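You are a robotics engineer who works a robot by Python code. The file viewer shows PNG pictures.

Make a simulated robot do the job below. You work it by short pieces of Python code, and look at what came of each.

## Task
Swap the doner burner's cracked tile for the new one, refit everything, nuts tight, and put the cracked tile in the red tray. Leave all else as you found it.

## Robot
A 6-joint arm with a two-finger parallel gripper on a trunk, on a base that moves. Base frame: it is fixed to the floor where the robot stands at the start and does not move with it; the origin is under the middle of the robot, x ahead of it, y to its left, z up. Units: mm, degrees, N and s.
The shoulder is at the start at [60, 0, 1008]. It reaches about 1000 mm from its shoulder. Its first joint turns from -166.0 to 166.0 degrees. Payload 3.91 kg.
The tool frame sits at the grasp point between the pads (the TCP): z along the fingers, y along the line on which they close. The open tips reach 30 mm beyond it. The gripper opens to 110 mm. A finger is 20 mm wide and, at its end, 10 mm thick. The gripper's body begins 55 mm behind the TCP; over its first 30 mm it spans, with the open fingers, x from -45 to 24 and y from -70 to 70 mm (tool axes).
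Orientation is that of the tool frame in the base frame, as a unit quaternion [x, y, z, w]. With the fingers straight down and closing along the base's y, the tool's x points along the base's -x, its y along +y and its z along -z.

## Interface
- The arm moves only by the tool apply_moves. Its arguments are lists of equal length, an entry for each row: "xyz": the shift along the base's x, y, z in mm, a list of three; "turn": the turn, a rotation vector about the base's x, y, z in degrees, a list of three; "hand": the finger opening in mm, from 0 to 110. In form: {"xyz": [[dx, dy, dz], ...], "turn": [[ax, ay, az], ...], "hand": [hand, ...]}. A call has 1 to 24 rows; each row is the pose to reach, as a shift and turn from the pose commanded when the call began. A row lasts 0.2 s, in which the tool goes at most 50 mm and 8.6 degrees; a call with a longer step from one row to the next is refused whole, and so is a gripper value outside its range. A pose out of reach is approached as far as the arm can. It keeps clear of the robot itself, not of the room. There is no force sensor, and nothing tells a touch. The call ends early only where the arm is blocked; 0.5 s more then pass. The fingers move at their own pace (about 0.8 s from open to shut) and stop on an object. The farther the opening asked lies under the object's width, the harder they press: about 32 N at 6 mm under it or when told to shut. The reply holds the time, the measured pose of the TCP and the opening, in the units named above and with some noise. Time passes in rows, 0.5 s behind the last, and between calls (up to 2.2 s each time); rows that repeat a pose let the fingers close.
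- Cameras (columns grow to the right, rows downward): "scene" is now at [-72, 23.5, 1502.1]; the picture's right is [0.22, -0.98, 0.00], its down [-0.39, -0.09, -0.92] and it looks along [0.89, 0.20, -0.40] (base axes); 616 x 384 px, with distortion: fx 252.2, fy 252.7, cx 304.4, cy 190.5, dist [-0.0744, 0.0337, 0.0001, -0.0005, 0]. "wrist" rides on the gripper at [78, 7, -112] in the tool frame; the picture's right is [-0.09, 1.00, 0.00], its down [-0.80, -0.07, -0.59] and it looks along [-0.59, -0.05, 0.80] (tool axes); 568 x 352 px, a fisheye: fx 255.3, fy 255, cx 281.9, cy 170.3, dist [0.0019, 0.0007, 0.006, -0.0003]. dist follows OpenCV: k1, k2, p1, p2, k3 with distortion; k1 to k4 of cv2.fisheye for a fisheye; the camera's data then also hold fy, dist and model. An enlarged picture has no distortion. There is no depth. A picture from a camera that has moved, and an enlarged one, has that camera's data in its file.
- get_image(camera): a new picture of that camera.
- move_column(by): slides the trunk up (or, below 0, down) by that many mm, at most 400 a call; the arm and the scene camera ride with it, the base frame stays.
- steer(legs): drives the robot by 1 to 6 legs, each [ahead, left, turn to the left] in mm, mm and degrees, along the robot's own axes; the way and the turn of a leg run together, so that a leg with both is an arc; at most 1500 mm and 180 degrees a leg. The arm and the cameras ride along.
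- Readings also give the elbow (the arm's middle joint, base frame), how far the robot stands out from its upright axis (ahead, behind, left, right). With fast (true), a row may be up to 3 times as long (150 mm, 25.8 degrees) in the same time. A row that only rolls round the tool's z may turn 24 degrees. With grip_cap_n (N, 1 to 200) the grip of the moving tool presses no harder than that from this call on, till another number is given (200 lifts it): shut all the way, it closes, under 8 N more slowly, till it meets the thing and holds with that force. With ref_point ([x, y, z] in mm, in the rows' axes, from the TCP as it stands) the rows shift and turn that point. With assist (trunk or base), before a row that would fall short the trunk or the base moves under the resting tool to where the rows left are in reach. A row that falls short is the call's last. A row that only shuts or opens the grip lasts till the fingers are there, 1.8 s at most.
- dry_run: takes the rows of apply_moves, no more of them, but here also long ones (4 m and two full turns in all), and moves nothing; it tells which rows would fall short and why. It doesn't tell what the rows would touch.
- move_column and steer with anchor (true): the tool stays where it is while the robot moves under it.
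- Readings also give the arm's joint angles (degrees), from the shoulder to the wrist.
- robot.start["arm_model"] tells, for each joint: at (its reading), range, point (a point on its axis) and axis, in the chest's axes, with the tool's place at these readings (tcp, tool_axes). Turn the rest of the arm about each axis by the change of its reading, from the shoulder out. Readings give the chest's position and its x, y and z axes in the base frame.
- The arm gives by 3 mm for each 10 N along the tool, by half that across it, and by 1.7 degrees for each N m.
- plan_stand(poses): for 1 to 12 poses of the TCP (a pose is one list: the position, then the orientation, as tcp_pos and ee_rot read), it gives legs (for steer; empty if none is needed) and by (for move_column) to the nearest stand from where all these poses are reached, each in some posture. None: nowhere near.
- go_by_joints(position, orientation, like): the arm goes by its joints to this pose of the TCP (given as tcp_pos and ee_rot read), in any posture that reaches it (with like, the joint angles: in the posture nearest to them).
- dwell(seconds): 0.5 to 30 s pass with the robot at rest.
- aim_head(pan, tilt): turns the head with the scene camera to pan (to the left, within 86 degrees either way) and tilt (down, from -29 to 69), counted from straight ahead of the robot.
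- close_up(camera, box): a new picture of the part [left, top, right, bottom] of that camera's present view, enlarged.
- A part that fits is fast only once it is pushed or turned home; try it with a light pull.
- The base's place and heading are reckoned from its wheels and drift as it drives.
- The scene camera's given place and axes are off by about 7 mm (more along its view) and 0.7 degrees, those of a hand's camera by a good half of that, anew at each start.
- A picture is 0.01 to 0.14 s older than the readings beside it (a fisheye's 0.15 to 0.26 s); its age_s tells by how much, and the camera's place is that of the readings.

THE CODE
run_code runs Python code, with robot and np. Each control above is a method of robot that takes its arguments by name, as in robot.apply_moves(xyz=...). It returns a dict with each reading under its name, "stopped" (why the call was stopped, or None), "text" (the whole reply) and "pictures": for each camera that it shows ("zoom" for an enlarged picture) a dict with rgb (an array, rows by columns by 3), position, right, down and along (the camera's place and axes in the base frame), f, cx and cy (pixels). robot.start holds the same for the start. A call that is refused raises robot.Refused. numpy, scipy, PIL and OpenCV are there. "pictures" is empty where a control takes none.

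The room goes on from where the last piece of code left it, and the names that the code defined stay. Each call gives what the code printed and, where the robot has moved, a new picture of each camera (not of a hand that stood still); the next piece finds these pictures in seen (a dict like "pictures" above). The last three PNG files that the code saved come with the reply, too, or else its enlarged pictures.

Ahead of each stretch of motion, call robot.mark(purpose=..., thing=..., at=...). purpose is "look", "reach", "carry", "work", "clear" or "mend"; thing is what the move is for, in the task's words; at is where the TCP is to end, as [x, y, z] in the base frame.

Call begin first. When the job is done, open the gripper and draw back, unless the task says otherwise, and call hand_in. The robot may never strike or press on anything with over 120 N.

Request:
begin()

```text
The code runs in /workdir/runs/start0.
time: 0.0
tcp_pos: [384.5, 310.9, 1134.8]
ee_rot: [0.0, 1.0, 0.0, 0.0]
width: 109.9
joint angles: [-52.0, 18.8, 0.0, 77.7, 0.0, 83.5, 52.0]
elbow: [115.4, 71.4, 1432.5]
trunk travel left (down, up): [-423.0, 117.0]
robot x, y, heading: [1.9, -3.3, 0.0]
stands out: [435.0, 280.0, 399.0, 280.0]
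chest position: [0.2, 1.8, 1008.9]
chest axes: [[1.0, 0.0, -0.0003], [0.0, 1.0, -0.001], [0.0003, 0.001, 1.0]]
head pan, tilt: [12.8, 23.4]
at 0 s; pictures: scene, wrist
```

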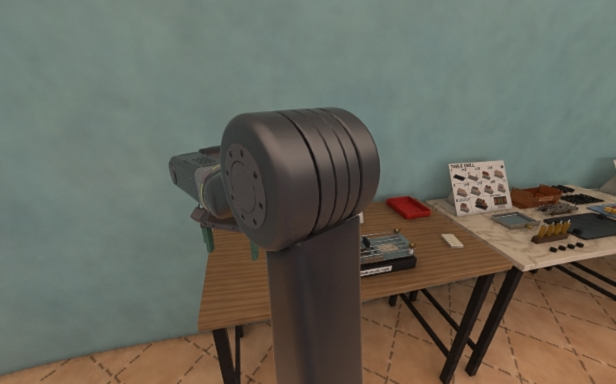

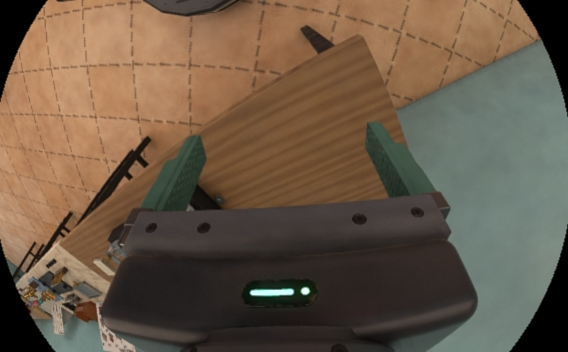

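```python
import json
s=robot.start
for k,v in s.items():
    if k not in('pictures','text'): print(k,v)
for c,p in s['pictures'].items():
    print(c,{k:v for k,v in p.items() if k!='rgb'})
from PIL import Image
r=robot.close_up(camera='scene',box=[340,180,480,290])
Image.fromarray(r['pictures']['zoom']['rgb']).save('a.png')
print(r['text'])
r=robot.close_up(camera='scene',box=[430,140,616,280])
Image.fromarray(r['pictures']['zoom']['rgb']).save('b.png')
```

```text
stopped None
time 0.0
tcp_pos [384.5, 310.9, 1134.8]
ee_rot [0.0, 1.0, 0.0, 0.0]
width 109.9
joint angles [-52.0, 18.8, 0.0, 77.7, 0.0, 83.5, 52.0]
elbow [115.4, 71.4, 1432.5]
trunk travel left (down, up) [-423.0, 117.0]
robot x, y, heading [1.9, -3.3, 0.0]
stands out [435.0, 280.0, 399.0, 280.0]
chest position [0.2, 1.8, 1008.9]
chest axes [[1.0, 0.0, -0.0003], [0.0, 1.0, -0.001], [0.0003, 0.001, 1.0]]
head pan, tilt [12.8, 23.4]
arm_model {'at': [-52.02, 18.77, 0.0, 77.74, 0.0, 83.49, 52.02], 'range': [[-164.0, 164.0], [-84.0, 118.0], [0.0, 0.0], [2.0, 152.0], [-164.0, 164.0], [-115.0, 115.0], [-172.0, 172.0]], 'point': [[59.7, -0.8, -179.9], [59.7, -1.0, 0.1], [85.2, 31.6, 122.3], [115.5, 70.4, 423.4], [182.5, 156.2, 360.8], [383.5, 307.8, 333.2], [383.5, 307.9, 263.2]], 'axis': [[0.0003, 0.001, -1.0], [-0.7882, 0.6154, 0.0003], [0.0, 0.0, 0.0], [-0.7882, 0.6154, 0.0003], [0.6115, 0.7832, -0.1125], [-0.7882, 0.6154, 0.0003], [0.0004, 0.0009, -1.0]], 'slides': [False, False, False, False, False, False, False], 'tcp': [383.6, 308.0, 128.2], 'tool_axes': [[-1.0, 0.0, -0.0004], [0.0, 1.0, 0.0009], [0.0004, 0.0009, -1.0]]}
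scene {'position': array([ -72. ,   23.5, 1502.1]), 'right': array([ 2.212e-01, -9.752e-01,  9.000e-04]), 'down': array([-0.3883, -0.0889, -0.9173]), 'along': array([ 0.8946,  0.2025, -0.3983]), 'f': 252.2, 'cx': 304.4, 'cy': 190.5, 'fy': 252.7, 'dist': array([-0.0744,  0.0337,  0.0001, -0.0005,  0.    ]), 'model': 'radial', 'age_s': 0.041}
wrist {'position': array([ 306. ,  317.8, 1245.5]), 'right': array([ 0.0885,  0.9961, -0.0011]), 'down': array([ 0.801 , -0.0704,  0.5946]), 'along': array([ 0.5921, -0.0535, -0.804 ]), 'f': 255.3, 'cx': 281.9, 'cy': 170.3, 'fy': 255.0, 'dist': array([ 0.0019,  0.0007,  0.006 , -0.0003]), 'model': 'fisheye', 'age_s': 0.173}
3.38 times; it has an f, cx and cy of its own
at 0 s; pictures: a.png, b.png
```

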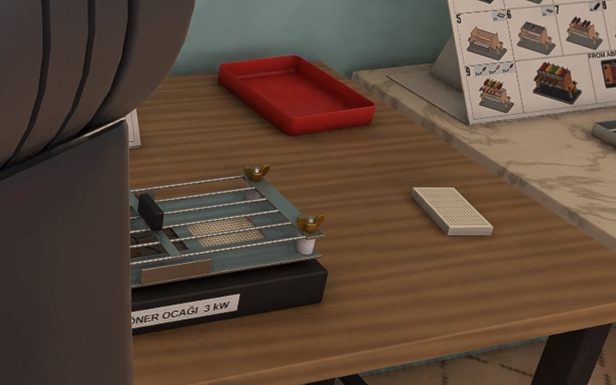

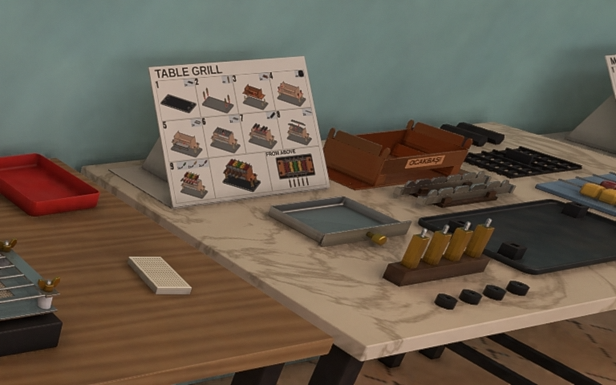

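```python
import cv2
from scipy.spatial.transform import Rotation as R
def ray(p,u,v):
    K=np.array([[p['f'],0,p['cx']],[0,p.get('fy',p['f']),p['cy']],[0,0,1.]])
    pt=np.array([[[u,v]]],float)
    m=p.get('model')
    if m=='fisheye':
        x,y=cv2.fisheye.undistortPoints(pt,K,np.array(p['dist'],float))[0,0]
    elif p.get('dist') is not None:
        x,y=cv2.undistortPointsIter(pt,K,np.array(p['dist'],float),None,None,(3,100,1e-9))[0,0]
    else:
        x,y=(u-p['cx'])/p['f'],(v-p['cy'])/p.get('fy',p['f'])
    d=x*np.array(p['right'])+y*np.array(p['down'])+np.array(p['along'])
    return np.array(p['position'],float),d/np.linalg.norm(d)
def onz(p,u,v,z):
    o,d=ray(p,u,v); return o+d*(z-o[2])/d[2]
def tri(*obs):
    A=np.zeros((3,3));b=np.zeros(3);rs=[ray(*o) for o in obs]
    for o,d in rs:
        M=np.eye(3)-np.outer(d,d);A+=M;b+=M@o
    X=np.linalg.solve(A,b)
    return X,[float(np.linalg.norm(np.cross(X-o,d))) for o,d in rs]
def proj(p,X):
    X=np.atleast_2d(np.array(X,float))-np.array(p['position'])
    c=np.stack([X@p['right'],X@p['down'],X@p['along']],1)
    K=np.array([[p['f'],0,p['cx']],[0,p.get('fy',p['f']),p['cy']],[0,0,1.]])
    m=p.get('model')
    if m=='fisheye':
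        return cv2.fisheye.projectPoints(c[:,None],np.zeros(3),np.zeros(3),K,np.array(p['dist'],float))[0][:,0]
    d=np.array(p['dist'],float) if p.get('dist') is not None else np.zeros(5)
    return cv2.projectPoints(c,np.zeros(3),np.zeros(3),K,d)[0][:,0]
np.set_printoptions(precision=1,suppress=True)
S=s['pictures']['scene'];W=s['pictures']['wrist']
print(tri((S,198,326),(W,360,35)))
for z in (720,750,800):
    print(z,[onz(S,u,v,z) for u,v in [(198,326),(514,265),(415,266),(452,241),(408,207),(423,200),(211,240)]])
print({k:v for k,v in r['pictures']['zoom'].items() if k!='rgb'})
r=robot.close_up(camera='wrist',box=[0,180,200,352])
Image.fromarray(r['pictures']['zoom']['rgb']).save('a.png')
r=robot.close_up(camera='scene',box=[345,215,430,285])
Image.fromarray(r['pictures']['zoom']['rgb']).save('b.png')
```

```text
(array([350.4, 435.4, 850.6]), [3.441395503420005, 3.4413955034200705])
720 [array([433.3, 521.9, 720. ]), array([1041.7, -747.2,  720. ]), array([ 938.7, -277.6,  720. ]), array([1193.6, -512.4,  720. ]), array([1567. , -333.2,  720. ]), array([1708.5, -458.8,  720. ]), array([918. , 764.9, 720. ])]
750 [array([413.9, 502.8, 750. ]), array([ 999. , -717.6,  750. ]), array([ 899.9, -266.1,  750. ]), array([1145. , -491.8,  750. ]), array([1504.1, -319.5,  750. ]), array([1640.2, -440.3,  750. ]), array([880. , 736.5, 750. ])]
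800 [array([381.6, 470.9, 800. ]), array([ 927.8, -668.3,  800. ]), array([ 835.3, -246.8,  800. ]), array([1064.1, -457.5,  800. ]), array([1399.3, -296.7,  800. ]), array([1526.4, -409.5,  800. ]), array([816.7, 689.1, 800. ])]
{'position': array([ -72. ,   23.5, 1502.1]), 'right': array([ 0.2, -1. ,  0. ]), 'down': array([-0.4, -0.1, -0.9]), 'along': array([ 0.9,  0.2, -0.4]), 'f': 666.8, 'cx': -241.1, 'cy': 138.7, 'age_s': 0.041}
at 0 s; pictures: a.png, b.png
```

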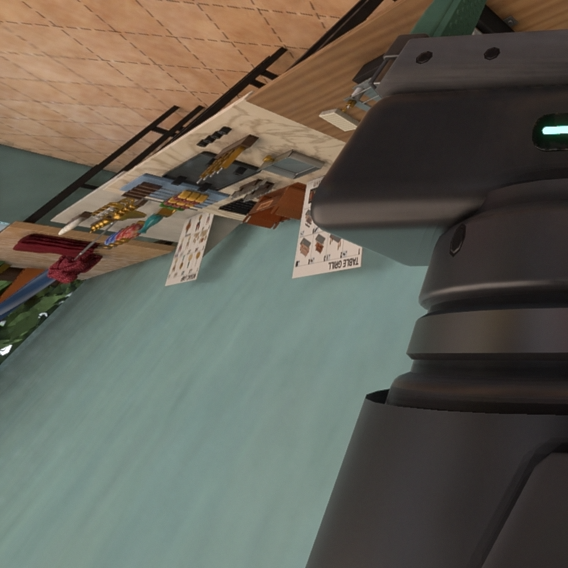

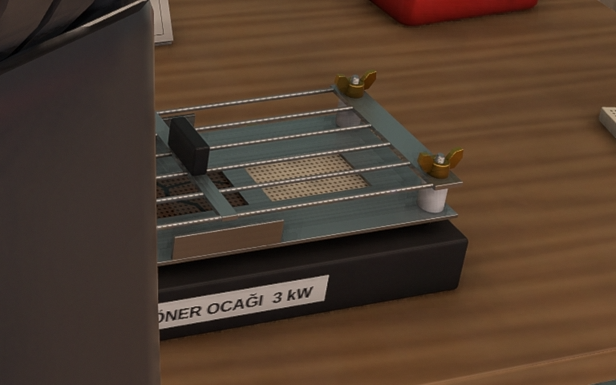

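```python
def zoom(cam,box,name=None):
    r=robot.close_up(camera=cam,box=[float(b) for b in box]); p=r['pictures']['zoom']
    if name: Image.fromarray(p['rgb']).save(name)
    return p
Z1=zoom('scene',[358,220,422,280],'a.png')
Z2=zoom('scene',[380,185,480,255],'b.png')
for z in (850,):
    print(z,[onz(S,u,v,z) for u,v in [(198,326),(514,265),(415,266),(452,241),(408,207),(423,200),(211,240)]])
print(onz(S,412,245,925),onz(S,397,231,925))
print({k:v for k,v in Z1.items() if k!='rgb'},Z1['rgb'].shape)
```

```text
850 [array([349.3, 439. , 850. ]), array([ 856.6, -619.1,  850. ]), array([ 770.7, -227.6,  850. ]), array([ 983.2, -423.3,  850. ]), array([1294.5, -273.9,  850. ]), array([1412.5, -378.7,  850. ]), array([753.4, 641.7, 850. ])]
[ 800.4 -207.7  925. ] [ 892.7 -160.5  925. ]
{'position': array([ -72. ,   23.5, 1502.1]), 'right': array([ 0.2, -1. ,  0. ]), 'down': array([-0.4, -0.1, -0.9]), 'along': array([ 0.9,  0.2, -0.4]), 'f': 1571.3, 'cx': -234.9, 'cy': -184.2, 'age_s': 0.041} (385, 616, 3)
at 0 s; pictures: a.png, b.png
```

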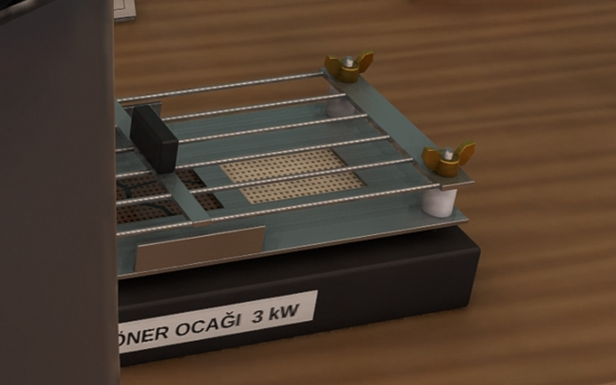

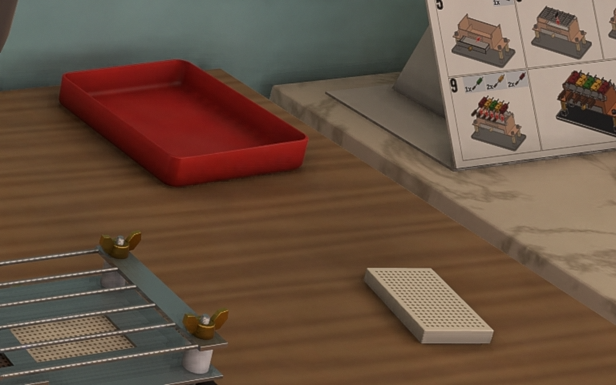

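```python
robot.mark(purpose='reach',thing='doner burner',at=[827,-218,1135])
r=robot.steer(legs=[[433,-441,-8]])
print(r['text'])
r=robot.aim_head(pan=40,tilt=40)
print(r['text'])
```

```text
time: 3.3
tcp_pos: [826.2, -200.4, 1136.2]
ee_rot: [0.059, 0.998, 0.0, -0.001]
width: 109.9
joint angles: [-52.0, 18.8, 0.0, 77.7, 0.0, 83.6, 52.0]
elbow: [527.4, -403.6, 1430.2]
trunk travel left (down, up): [-423.0, 117.0]
robot x, y, heading: [408.8, -462.4, -6.5]
stands out: [436.0, 280.0, 398.0, 280.0]
chest position: [406.5, -461.8, 1008.6]
chest axes: [[0.9931, -0.117, -0.0013], [0.117, 0.9931, 0.0], [0.0013, -0.0002, 1.0]]
head pan, tilt: [12.8, 23.4]
time: 4.6
tcp_pos: [823.7, -198.0, 1136.7]
ee_rot: [0.059, 0.998, -0.001, -0.001]
width: 109.9
joint angles: [-52.0, 18.8, 0.0, 77.7, 0.0, 83.6, 52.1]
elbow: [532.2, -405.6, 1430.5]
trunk travel left (down, up): [-423.0, 117.0]
robot x, y, heading: [408.3, -461.9, -6.5]
stands out: [435.0, 280.0, 399.0, 280.0]
chest position: [406.4, -461.4, 1008.0]
chest axes: [[0.9931, -0.1169, -0.0003], [0.1169, 0.9931, -0.001], [0.0004, 0.0009, 1.0]]
head pan, tilt: [39.9, 40.0]
at 5 s; pictures: scene, wrist
```

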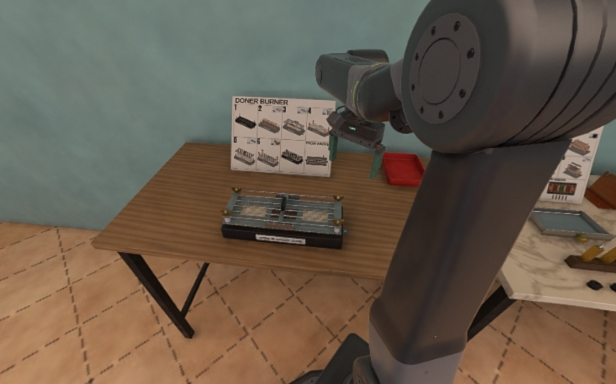

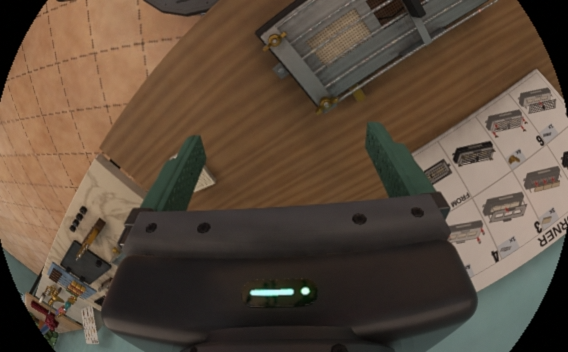

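```python
S1=seen['scene'];W1=seen['wrist']
Za=zoom('scene',[226,92,340,182],'a.png')
Zb=zoom('scene',[215,175,355,255],'b.png')
Zc=zoom('wrist',[240,0,440,124],'c.png')
print(S1['position'],W1['position'])
```

```text
[ 313.9 -390.5 1474.2] [ 746.6 -181.4 1246. ]
at 5 s; pictures: a.png, b.png, c.png
```

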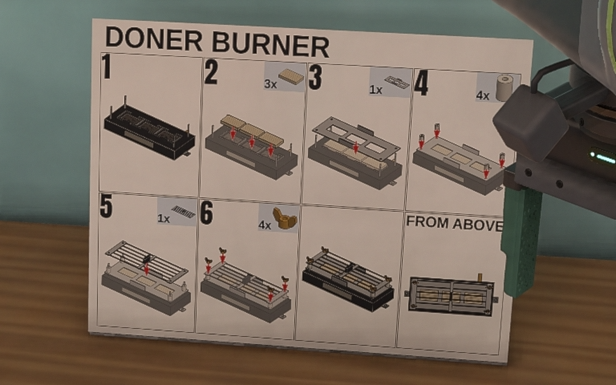

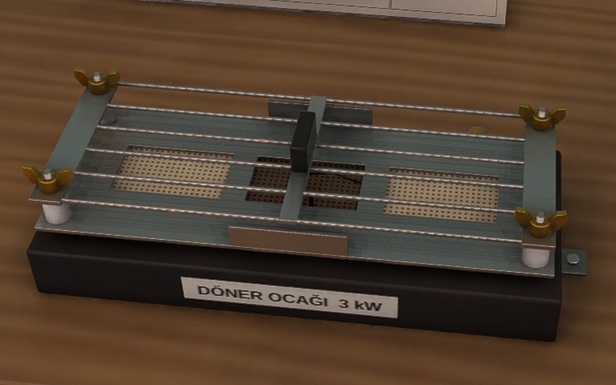

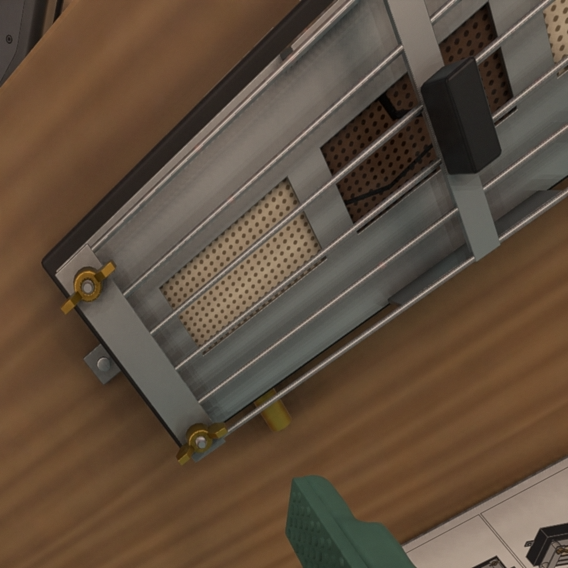

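```python
def zoomup(cam,box,name=None,k=2):
    p=zoom(cam,box)
    if name:
        im=Image.fromarray(p['rgb']); im.resize((im.width*k,im.height*k),Image.LANCZOS).save(name)
    return p
zoomup('scene',[230,100,286,138],'a.png')
zoomup('scene',[280,102,336,140],'b.png')
zoomup('scene',[278,138,334,176],'c.png')
```

```text
at 5 s; pictures: a.png, b.png, c.png
```

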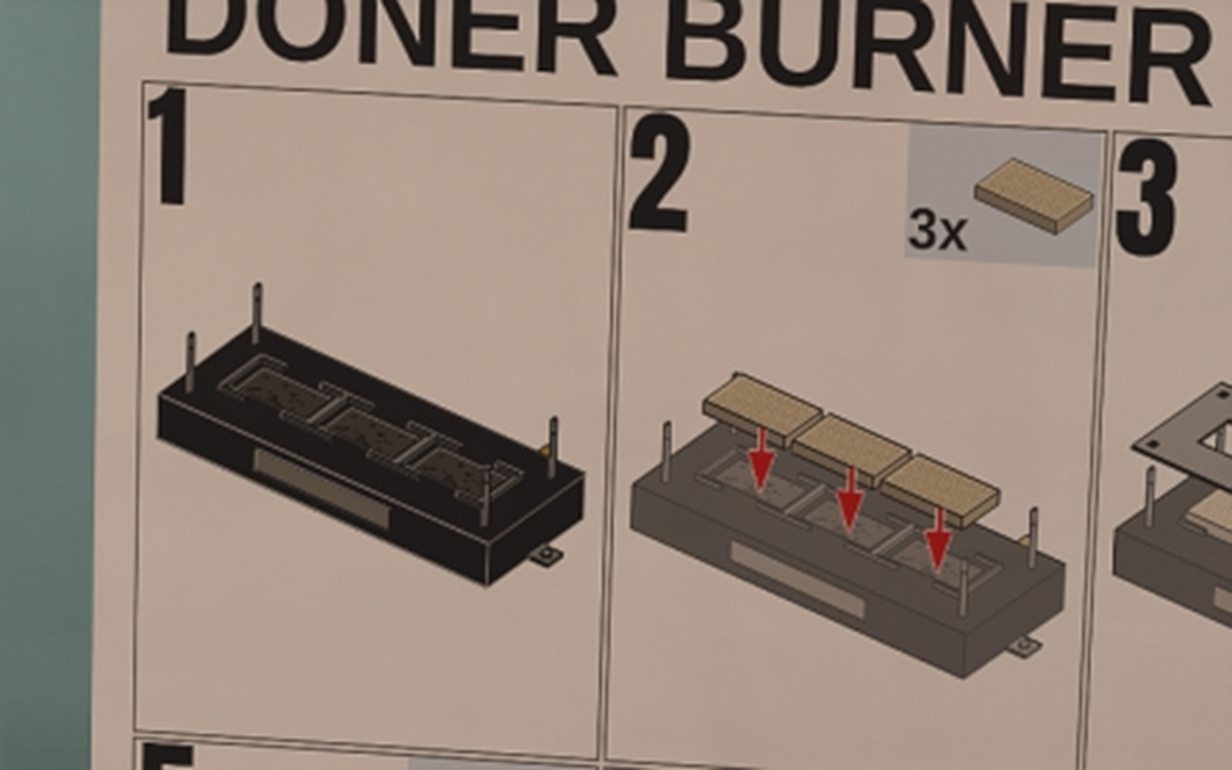

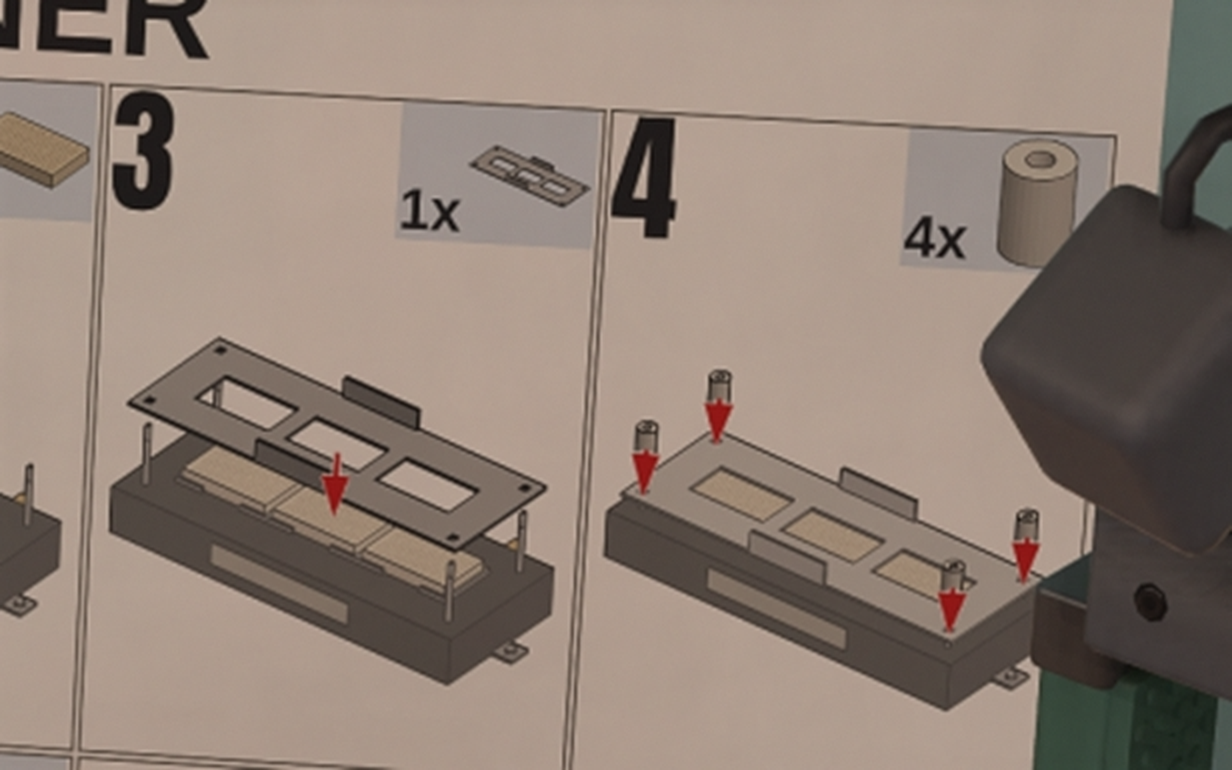

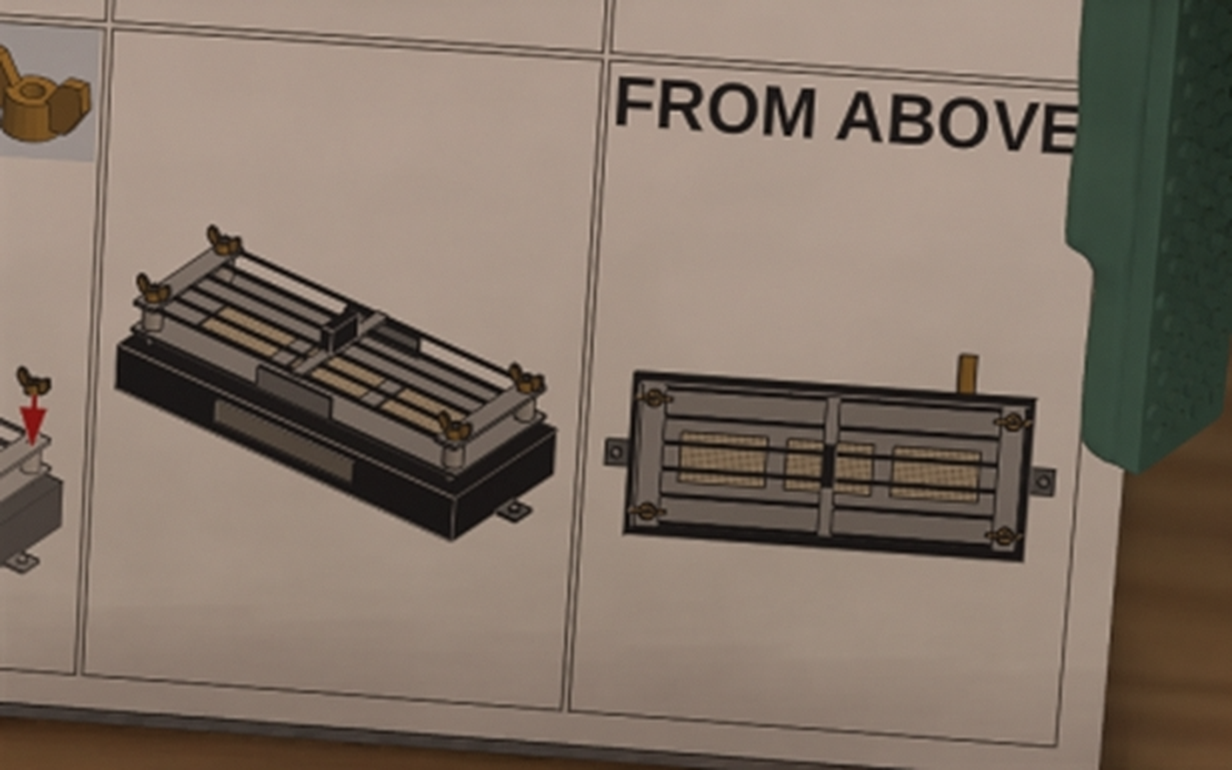

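```python
Zs_r=zoomup('scene',[305,188,361,238],'a.png')
Zs_l=zoomup('scene',[208,182,264,232],'b.png')
Zw_r=zoomup('wrist',[252,22,348,118],'c.png')
for z in (Zs_r,Zs_l,Zw_r): print(z['rgb'].shape,z['f'],z['cx'],z['cy'],z['position'],np.round(z['along'],4).tolist())
print(np.round(W1['along'],4).tolist(),np.round(S1['along'],4).tolist())
```

```text
(385, 616, 3) 1933.0 87.2 19.3 [ 313.9 -390.5 1474.2] [0.6411, 0.4189, -0.6431]
(385, 616, 3) 1923.3 833.9 65.6 [ 313.9 -390.5 1474.2] [0.6411, 0.4189, -0.6431]
(568, 568, 3) 1218.9 181.8 821.9 [ 746.6 -181.4 1246. ] [0.5798, -0.1231, -0.8054]
[0.5798, -0.1231, -0.8054] [0.6411, 0.4189, -0.6431]
at 5 s; pictures: a.png, b.png, c.png
```

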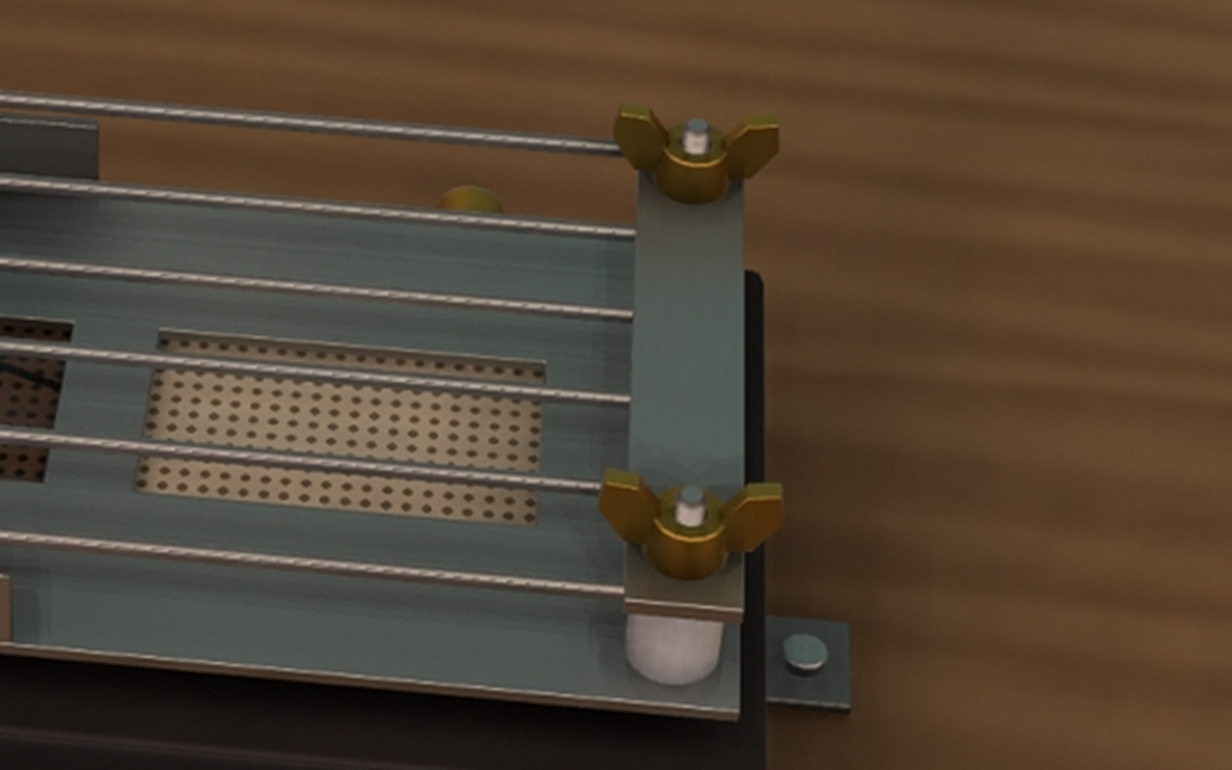

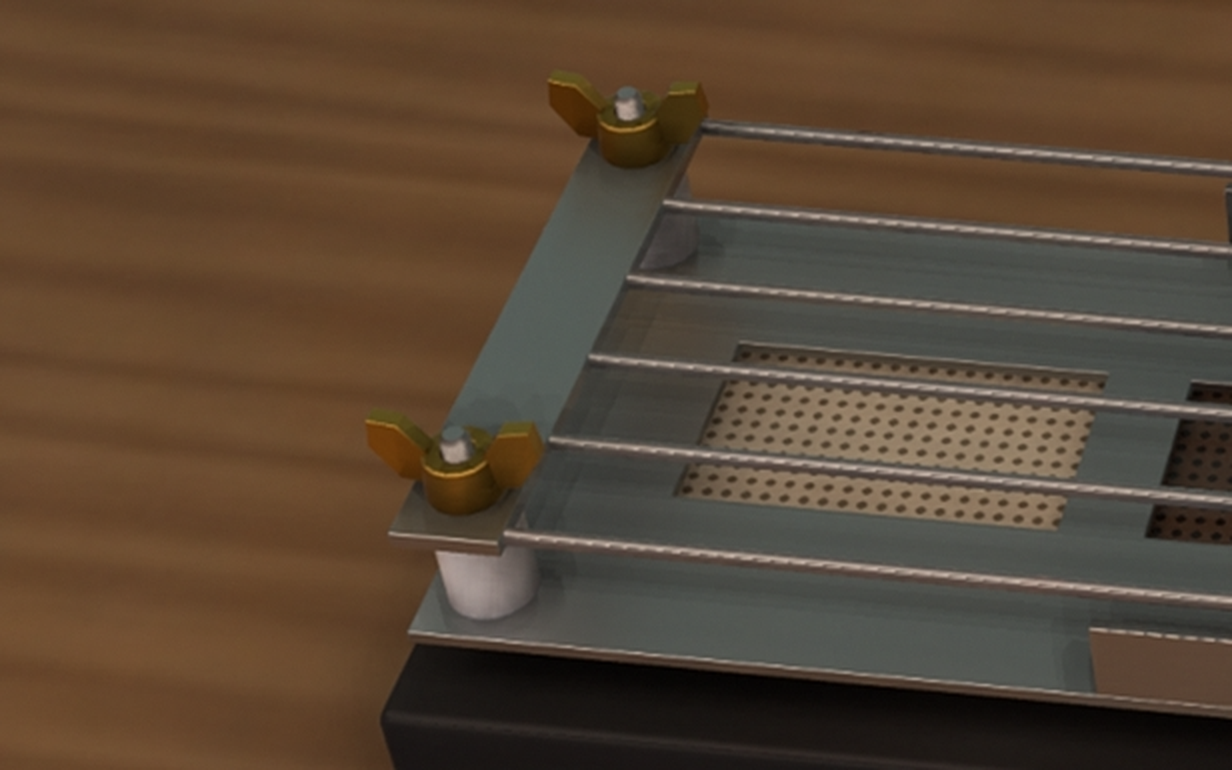

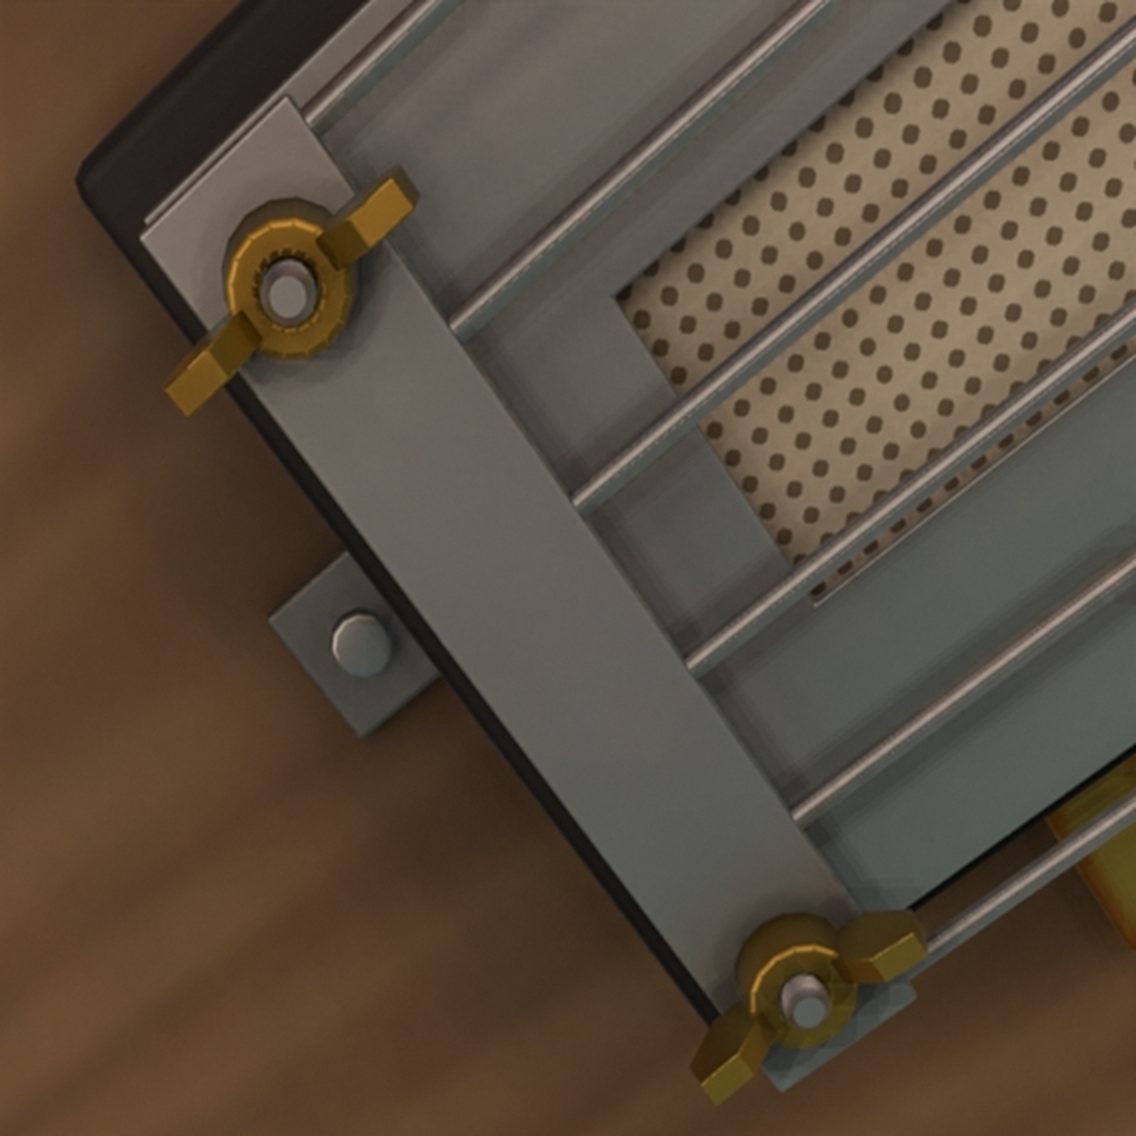

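```python
def h(p,u,v,k=2): return (p,(u+.5)/k-.5,(v+.5)/k-.5)
pts={'FR':((691,495),(288,297)),'BR':((697,126),(808,1010)),
'FRwingR':((782,488),(176,403)),'FRwingL':((605,474),(404,189)),
'barFRout':((743,609),(140,237)),'barFRin':((625,598),(288,96)),
'bolt':((805,650),(362,646)),'winFR':((536,526),(612,294)),'winBR':((545,360),(815,606)),'footF':((851,706),(269,622)),'frameFR':((739,714),(145,221))}
for k,(a,b) in pts.items():
    print(k,tri(h(Zs_r,*a),h(Zw_r,*b)))
for z in (935,940,945):
    print(z,onz(*h(Zs_l,453,432),z),onz(*h(Zs_l,627,93),z),onz(*h(Zs_r,691,495),z),onz(*h(Zs_r,697,126),z))
for i in range(4):
    r=robot.get_image(camera='wrist'); print(r['text'][:200].replace('\n',' | '), r['pictures']['wrist']['position'])
```

```text
FR (array([ 783.3, -198.5,  944.9]), [0.3475977507960551, 0.3475977507961217])
BR (array([ 875.7, -151.5,  946.1]), [0.7727713284858326, 0.7727713284856885])
FRwingR (array([ 790.6, -213. ,  948.7]), [0.6746243385735832, 0.6746243385736141])
FRwingL (array([ 775.6, -184.1,  949.2]), [0.37961885708983967, 0.37961885708980525])
barFRout (array([ 776. , -214.5,  930. ]), [0.4663893232527876, 0.46638932325276944])
barFRin (array([ 766.2, -195. ,  930.3]), [0.3559345741729864, 0.35593457417306623])
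bolt (array([ 845. , -203.5,  845.2]), [0.3508263858984615, 0.35082638589849113])
winFR (array([ 796.3, -161.3,  902.8]), [0.23383904405931685, 0.23383904405945627])
winBR (array([ 837.9, -140.3,  903.4]), [0.2132593295374293, 0.2132593295372767])
footF (array([ 839.4, -217.3,  841.4]), [0.3990551263507191, 0.39905512635079504])
frameFR (array([ 777.1, -216.4,  900.2]), [0.3137911438184779, 0.3137911438184579])
935 [640.7 112.5 935. ] [736.7 160.1 935. ] [ 792.4 -195.2  935. ] [ 888.  -147.2  935. ]
940 [637.7 107.8 940. ] [732.8 155.  940. ] [ 787.9 -197.   940. ] [ 882.6 -149.4  940. ]
945 [634.7 103.1 945. ] [728.9 149.9 945. ] [ 783.5 -198.8  945. ] [ 877.3 -151.7  945. ]
taken [ 746.6 -181.4 1246. ]
taken [ 746.6 -181.4 1246. ]
taken [ 746.6 -181.4 1246. ]
taken [ 746.6 -181.4 1246. ]
at 5 s; pictures: none, as the robot has not moved
```

```python
import pickle,math
LOG=[]
class C: pass
cmd=C(); cmd.p=np.array([824.9,-199.0,1135.5]); cmd.R=R.from_euler('z',-6.7,degrees=True)*R.from_quat([0,1,0,0]); cmd.yaw=-6.7; cmd.hand=110.; cmd.tilt=np.zeros(3)
R0=R.from_quat([0,1,0,0])
def Rof(yaw,tilt=(0,0,0)): return R.from_rotvec(np.array(tilt,float),degrees=True)*R.from_euler('z',yaw,degrees=True)*R0
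def yaw_of(Rm,near=0):
    y=Rm.as_matrix()[:,1]; a=math.degrees(math.atan2(-y[0],y[1])); return a+360*round((near-a)/360)
def report(r):
    Rm=R.from_quat(r['ee_rot']); e=(Rm*Rof(cmd.yaw,cmd.tilt).inv()).as_rotvec(degrees=True)
    print('t',r['time'],'cmd',np.round(cmd.p,1),'yaw %.1f'%cmd.yaw,'| read-cmd',np.round(np.array(r['tcp_pos'])-cmd.p,1),'rot',np.round(e,2).tolist(),'w',r['width'],'j',r['joint angles'],'col',r['trunk travel left (down, up)'][1],'STOP:' if r['stopped'] else '',r['stopped'] or '')
def send(rows,**kw):
    """rows: list of (pos,yaw,hand[,tilt]) absolute"""
    global last
    for i in range(0,len(rows),24):
        ch=[tuple(q)+((cmd.tilt,) if len(q)==3 else ()) for q in rows[i:i+24]]
        Rc=Rof(cmd.yaw,cmd.tilt)
        xyz=[(np.array(q[0],float)-cmd.p).round(3).tolist() for q in ch]
        turn=[]
        for q in ch:
            if np.allclose(q[3],0) and np.allclose(cmd.tilt,0): turn.append([0,0,round(float(q[1]-cmd.yaw),4)])
            else: turn.append((Rof(q[1],q[3])*Rc.inv()).as_rotvec(degrees=True).round(4).tolist())
        r=robot.apply_moves(xyz=xyz,turn=turn,hand=[float(round(q[2],2)) for q in ch],**kw)
        cmd.p=np.array(ch[-1][0],float);cmd.yaw=float(ch[-1][1]);cmd.hand=float(ch[-1][2]);cmd.tilt=np.array(ch[-1][3],float)
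        last=r; LOG.append(dict(p=cmd.p.copy(),yaw=cmd.yaw,tilt=cmd.tilt.copy(),r={k:v for k,v in r.items() if k!='pictures'}))
        report(r)
        if r['stopped']: print(r['text']); raise RuntimeError('stopped')
    return r
def path(wps,v=40.,w=8.,blend=25.,acc=14.,vend=None):
    """flowing path through waypoints (pos,yaw,hand[,tilt]); corners rounded; returns rows"""
    P=[np.r_[cmd.p,cmd.yaw,cmd.hand,cmd.tilt]]
    for q in wps: P.append(np.r_[np.array(q[0],float),q[1],q[2],(q[3] if len(q)>3 else P[-1][5:8])])
    P=np.array(P)
    def L(d): return max(np.linalg.norm(d[:3]),np.linalg.norm(np.r_[d[5]+0,d[6],d[7]+d[3]])*v/w,1e-6)
    D=[P[0]]
    for i in range(1,len(P)-1):
        a,b,c=P[i-1],P[i],P[i+1]
        la,lc=L(b-a),L(c-b); ra=min(blend,la*.5)/la; rc=min(blend,lc*.5)/lc
        s_,e_=b+(a-b)*ra,b+(c-b)*rc
        for t in np.linspace(0,1,12): D.append((1-t)**2*s_+2*t*(1-t)*b+t*t*e_)
    D.append(P[-1]); D=np.array(D)
    s_=np.r_[0,np.cumsum([L(d) for d in np.diff(D,axis=0)])]; T=s_[-1]
    ae=acc if vend is None else vend
    n=1
    while True:
        st=np.array([min(v,acc*(k+1),ae*(n-k)) for k in range(n)])
        if st.sum()>=T: break
        n+=1
    ss=np.cumsum(st)*T/st.sum()
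    Q=np.stack([np.interp(ss,s_,D[:,j]) for j in range(8)],1)
    return [(q[:3],q[3],q[4],q[5:8]) for q in Q]
def go(wps,**kw):
    sk={k:kw.pop(k) for k in ('grip_cap_n','fast') if k in kw}
    return send(path(wps,**kw),**sk)
VIEWS={}
def snap(name,box,file=None,cam='wrist',k=2):
    p=zoomup(cam,box,file,k); p['cmd']=(cmd.p.copy(),cmd.yaw,cmd.tilt.copy()); p['cam']=cam; p['read']=(np.array(last['tcp_pos']),np.array(last['ee_rot']),last['width']); VIEWS[name]=p; return p
last={'tcp_pos':[823.7,-198.0,1136.7],'ee_rot':[0.059,0.998,-0.001,-0.001],'width':109.9}
for n_,p in (('w0',Zw_r),('w0wide',Zc)):
    p['cmd']=(cmd.p.copy(),cmd.yaw,cmd.tilt.copy());p['cam']='wrist';VIEWS[n_]=p
Zfl0=snap('fingL110',[135,125,229,219]);Zfr0=snap('fingR110',[350,112,444,206])
robot.mark(purpose='reach',thing='front right wing nut',at=[783,-198,965])
r=go([([783.3,-198.5,1005],26.5,48)])
snap('fr_above',[235,85,329,179],'a.png')
```

```text
t 6.6 cmd [ 783.3 -198.5 1005. ] yaw 26.5 | read-cmd [-1.1  0.3 -0.6] rot [-0.11, -0.03, -0.04] w 48.2 j [-56.3, 22.4, 0.0, 95.9, 0.0, 61.8, 23.1] col 117.0
at 7 s; pictures: scene, wrist, a.png
```

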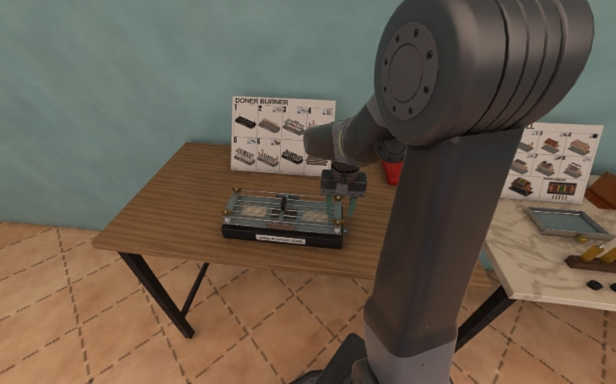

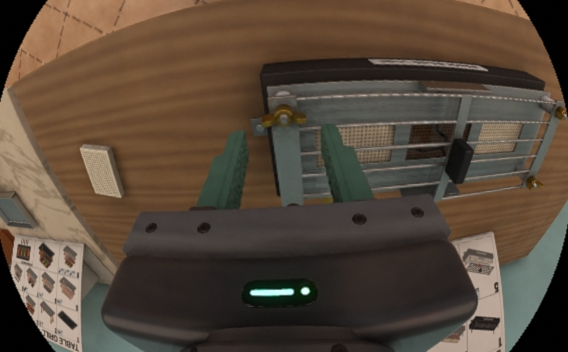

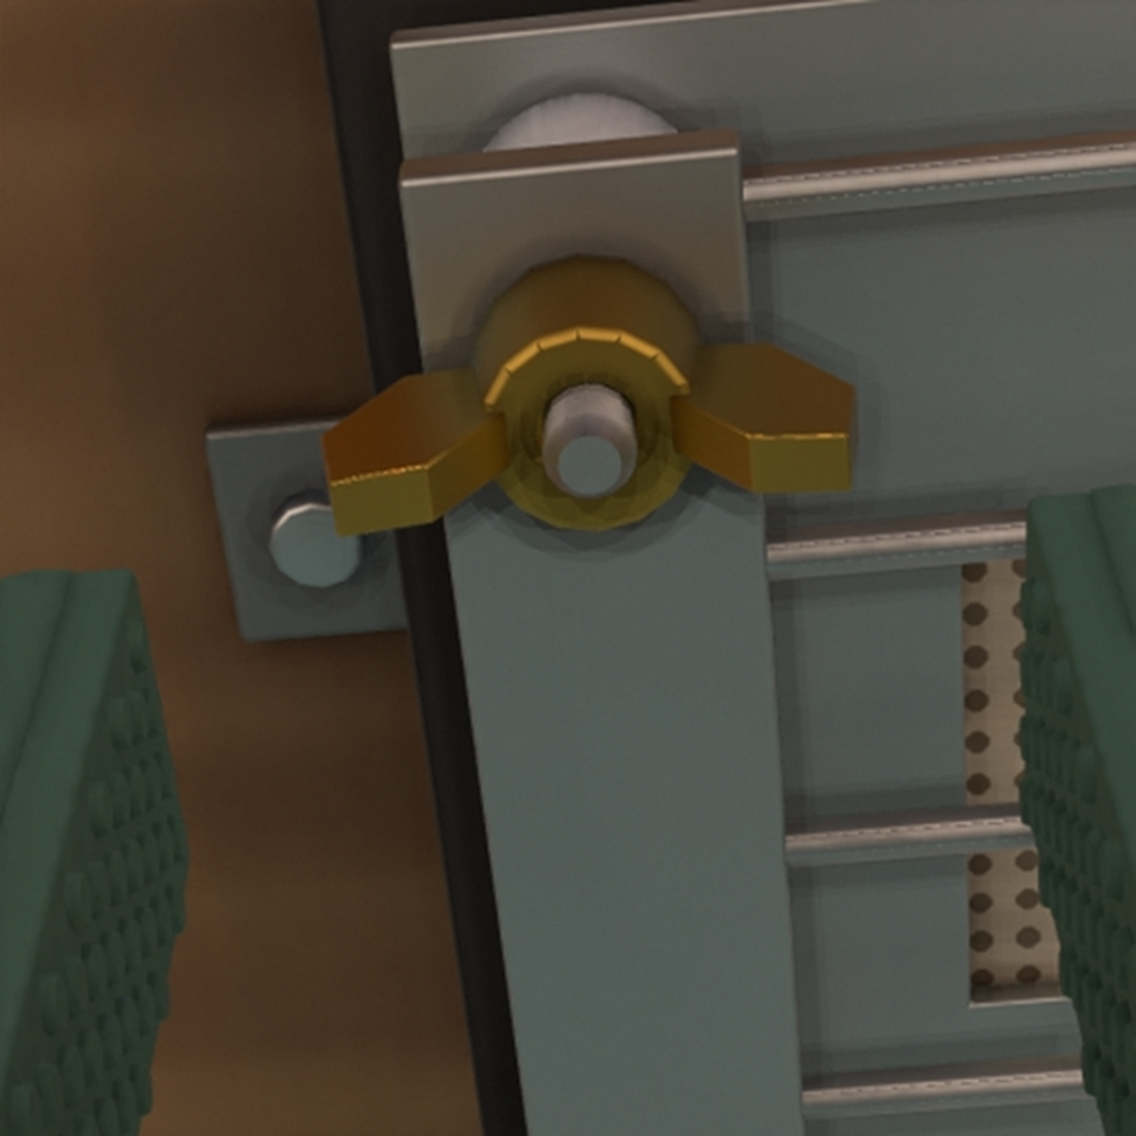

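```python
Zfl1=snap('fingL48',[190,120,284,214]);Zfr1=snap('fingR48',[300,112,394,206])
def arr(p,k=1):
    im=Image.fromarray(p['rgb']); return im.resize((im.width*k,im.height*k),Image.LANCZOS)
def mosaic(ps,name,k=1,cols=2):
    ims=[arr(p,k) for p in ps]; w=max(i.width for i in ims);hh=max(i.height for i in ims)
    M=Image.new('RGB',(w*cols,hh*((len(ims)+cols-1)//cols)))
    for i,im in enumerate(ims): M.paste(im,((i%cols)*w,(i//cols)*hh))
    M.save(name)
mosaic([Zfl0,Zfr0,Zfl1,Zfr1],'a.png')
for n_ in ('w0','fr_above'):
    p=VIEWS[n_]; Rt=Rof(p['cmd'][1]).as_matrix()
    print(n_,Rt.T@(p['position']-p['cmd'][0]),[np.round(Rt.T@p[k],4).tolist() for k in('right','down','along')])
p=VIEWS['fr_above'];Rt=R.from_quat(p['read'][1]).as_matrix()
print(Rt.T@(p['position']-p['read'][0]),[np.round(Rt.T@p[k],4).tolist() for k in('right','down','along')])
print(tri(h(Zw_r,288,297),h(p,589,464)),tri(h(Zw_r,362,646),h(p,317,545)),tri(h(Zs_r,691,495),h(p,589,464)))
snap('fr_above_wide',[240,40,420,220],'b.png')
snap('newtile',[60,125,154,219],'c.png')
```

```text
w0 [  79.8    8.3 -110.5] [[-0.0891, 0.996, 0.0022], [-0.8022, -0.0705, -0.5928], [-0.5902, -0.0546, 0.8054]]
fr_above [  79.4    9.7 -110.2] [[-0.0878, 0.9962, 0.0026], [-0.8024, -0.0693, -0.5928], [-0.5902, -0.0542, 0.8053]]
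[  78.6    8.7 -110.8] [[-0.0871, 0.9962, 0.0006], [-0.8022, -0.0699, -0.593], [-0.5907, -0.0522, 0.8051]]
(array([ 781.7, -196.7,  949.4]), [1.5174333377586338, 1.5174333377586993]) (array([ 842.1, -201.4,  852.6]), [1.583527234331722, 1.583527234331682]) (array([ 784.1, -196.4,  943.4]), [2.029088101047006, 2.0290881010470154])
at 7 s; pictures: a.png, b.png, c.png
```

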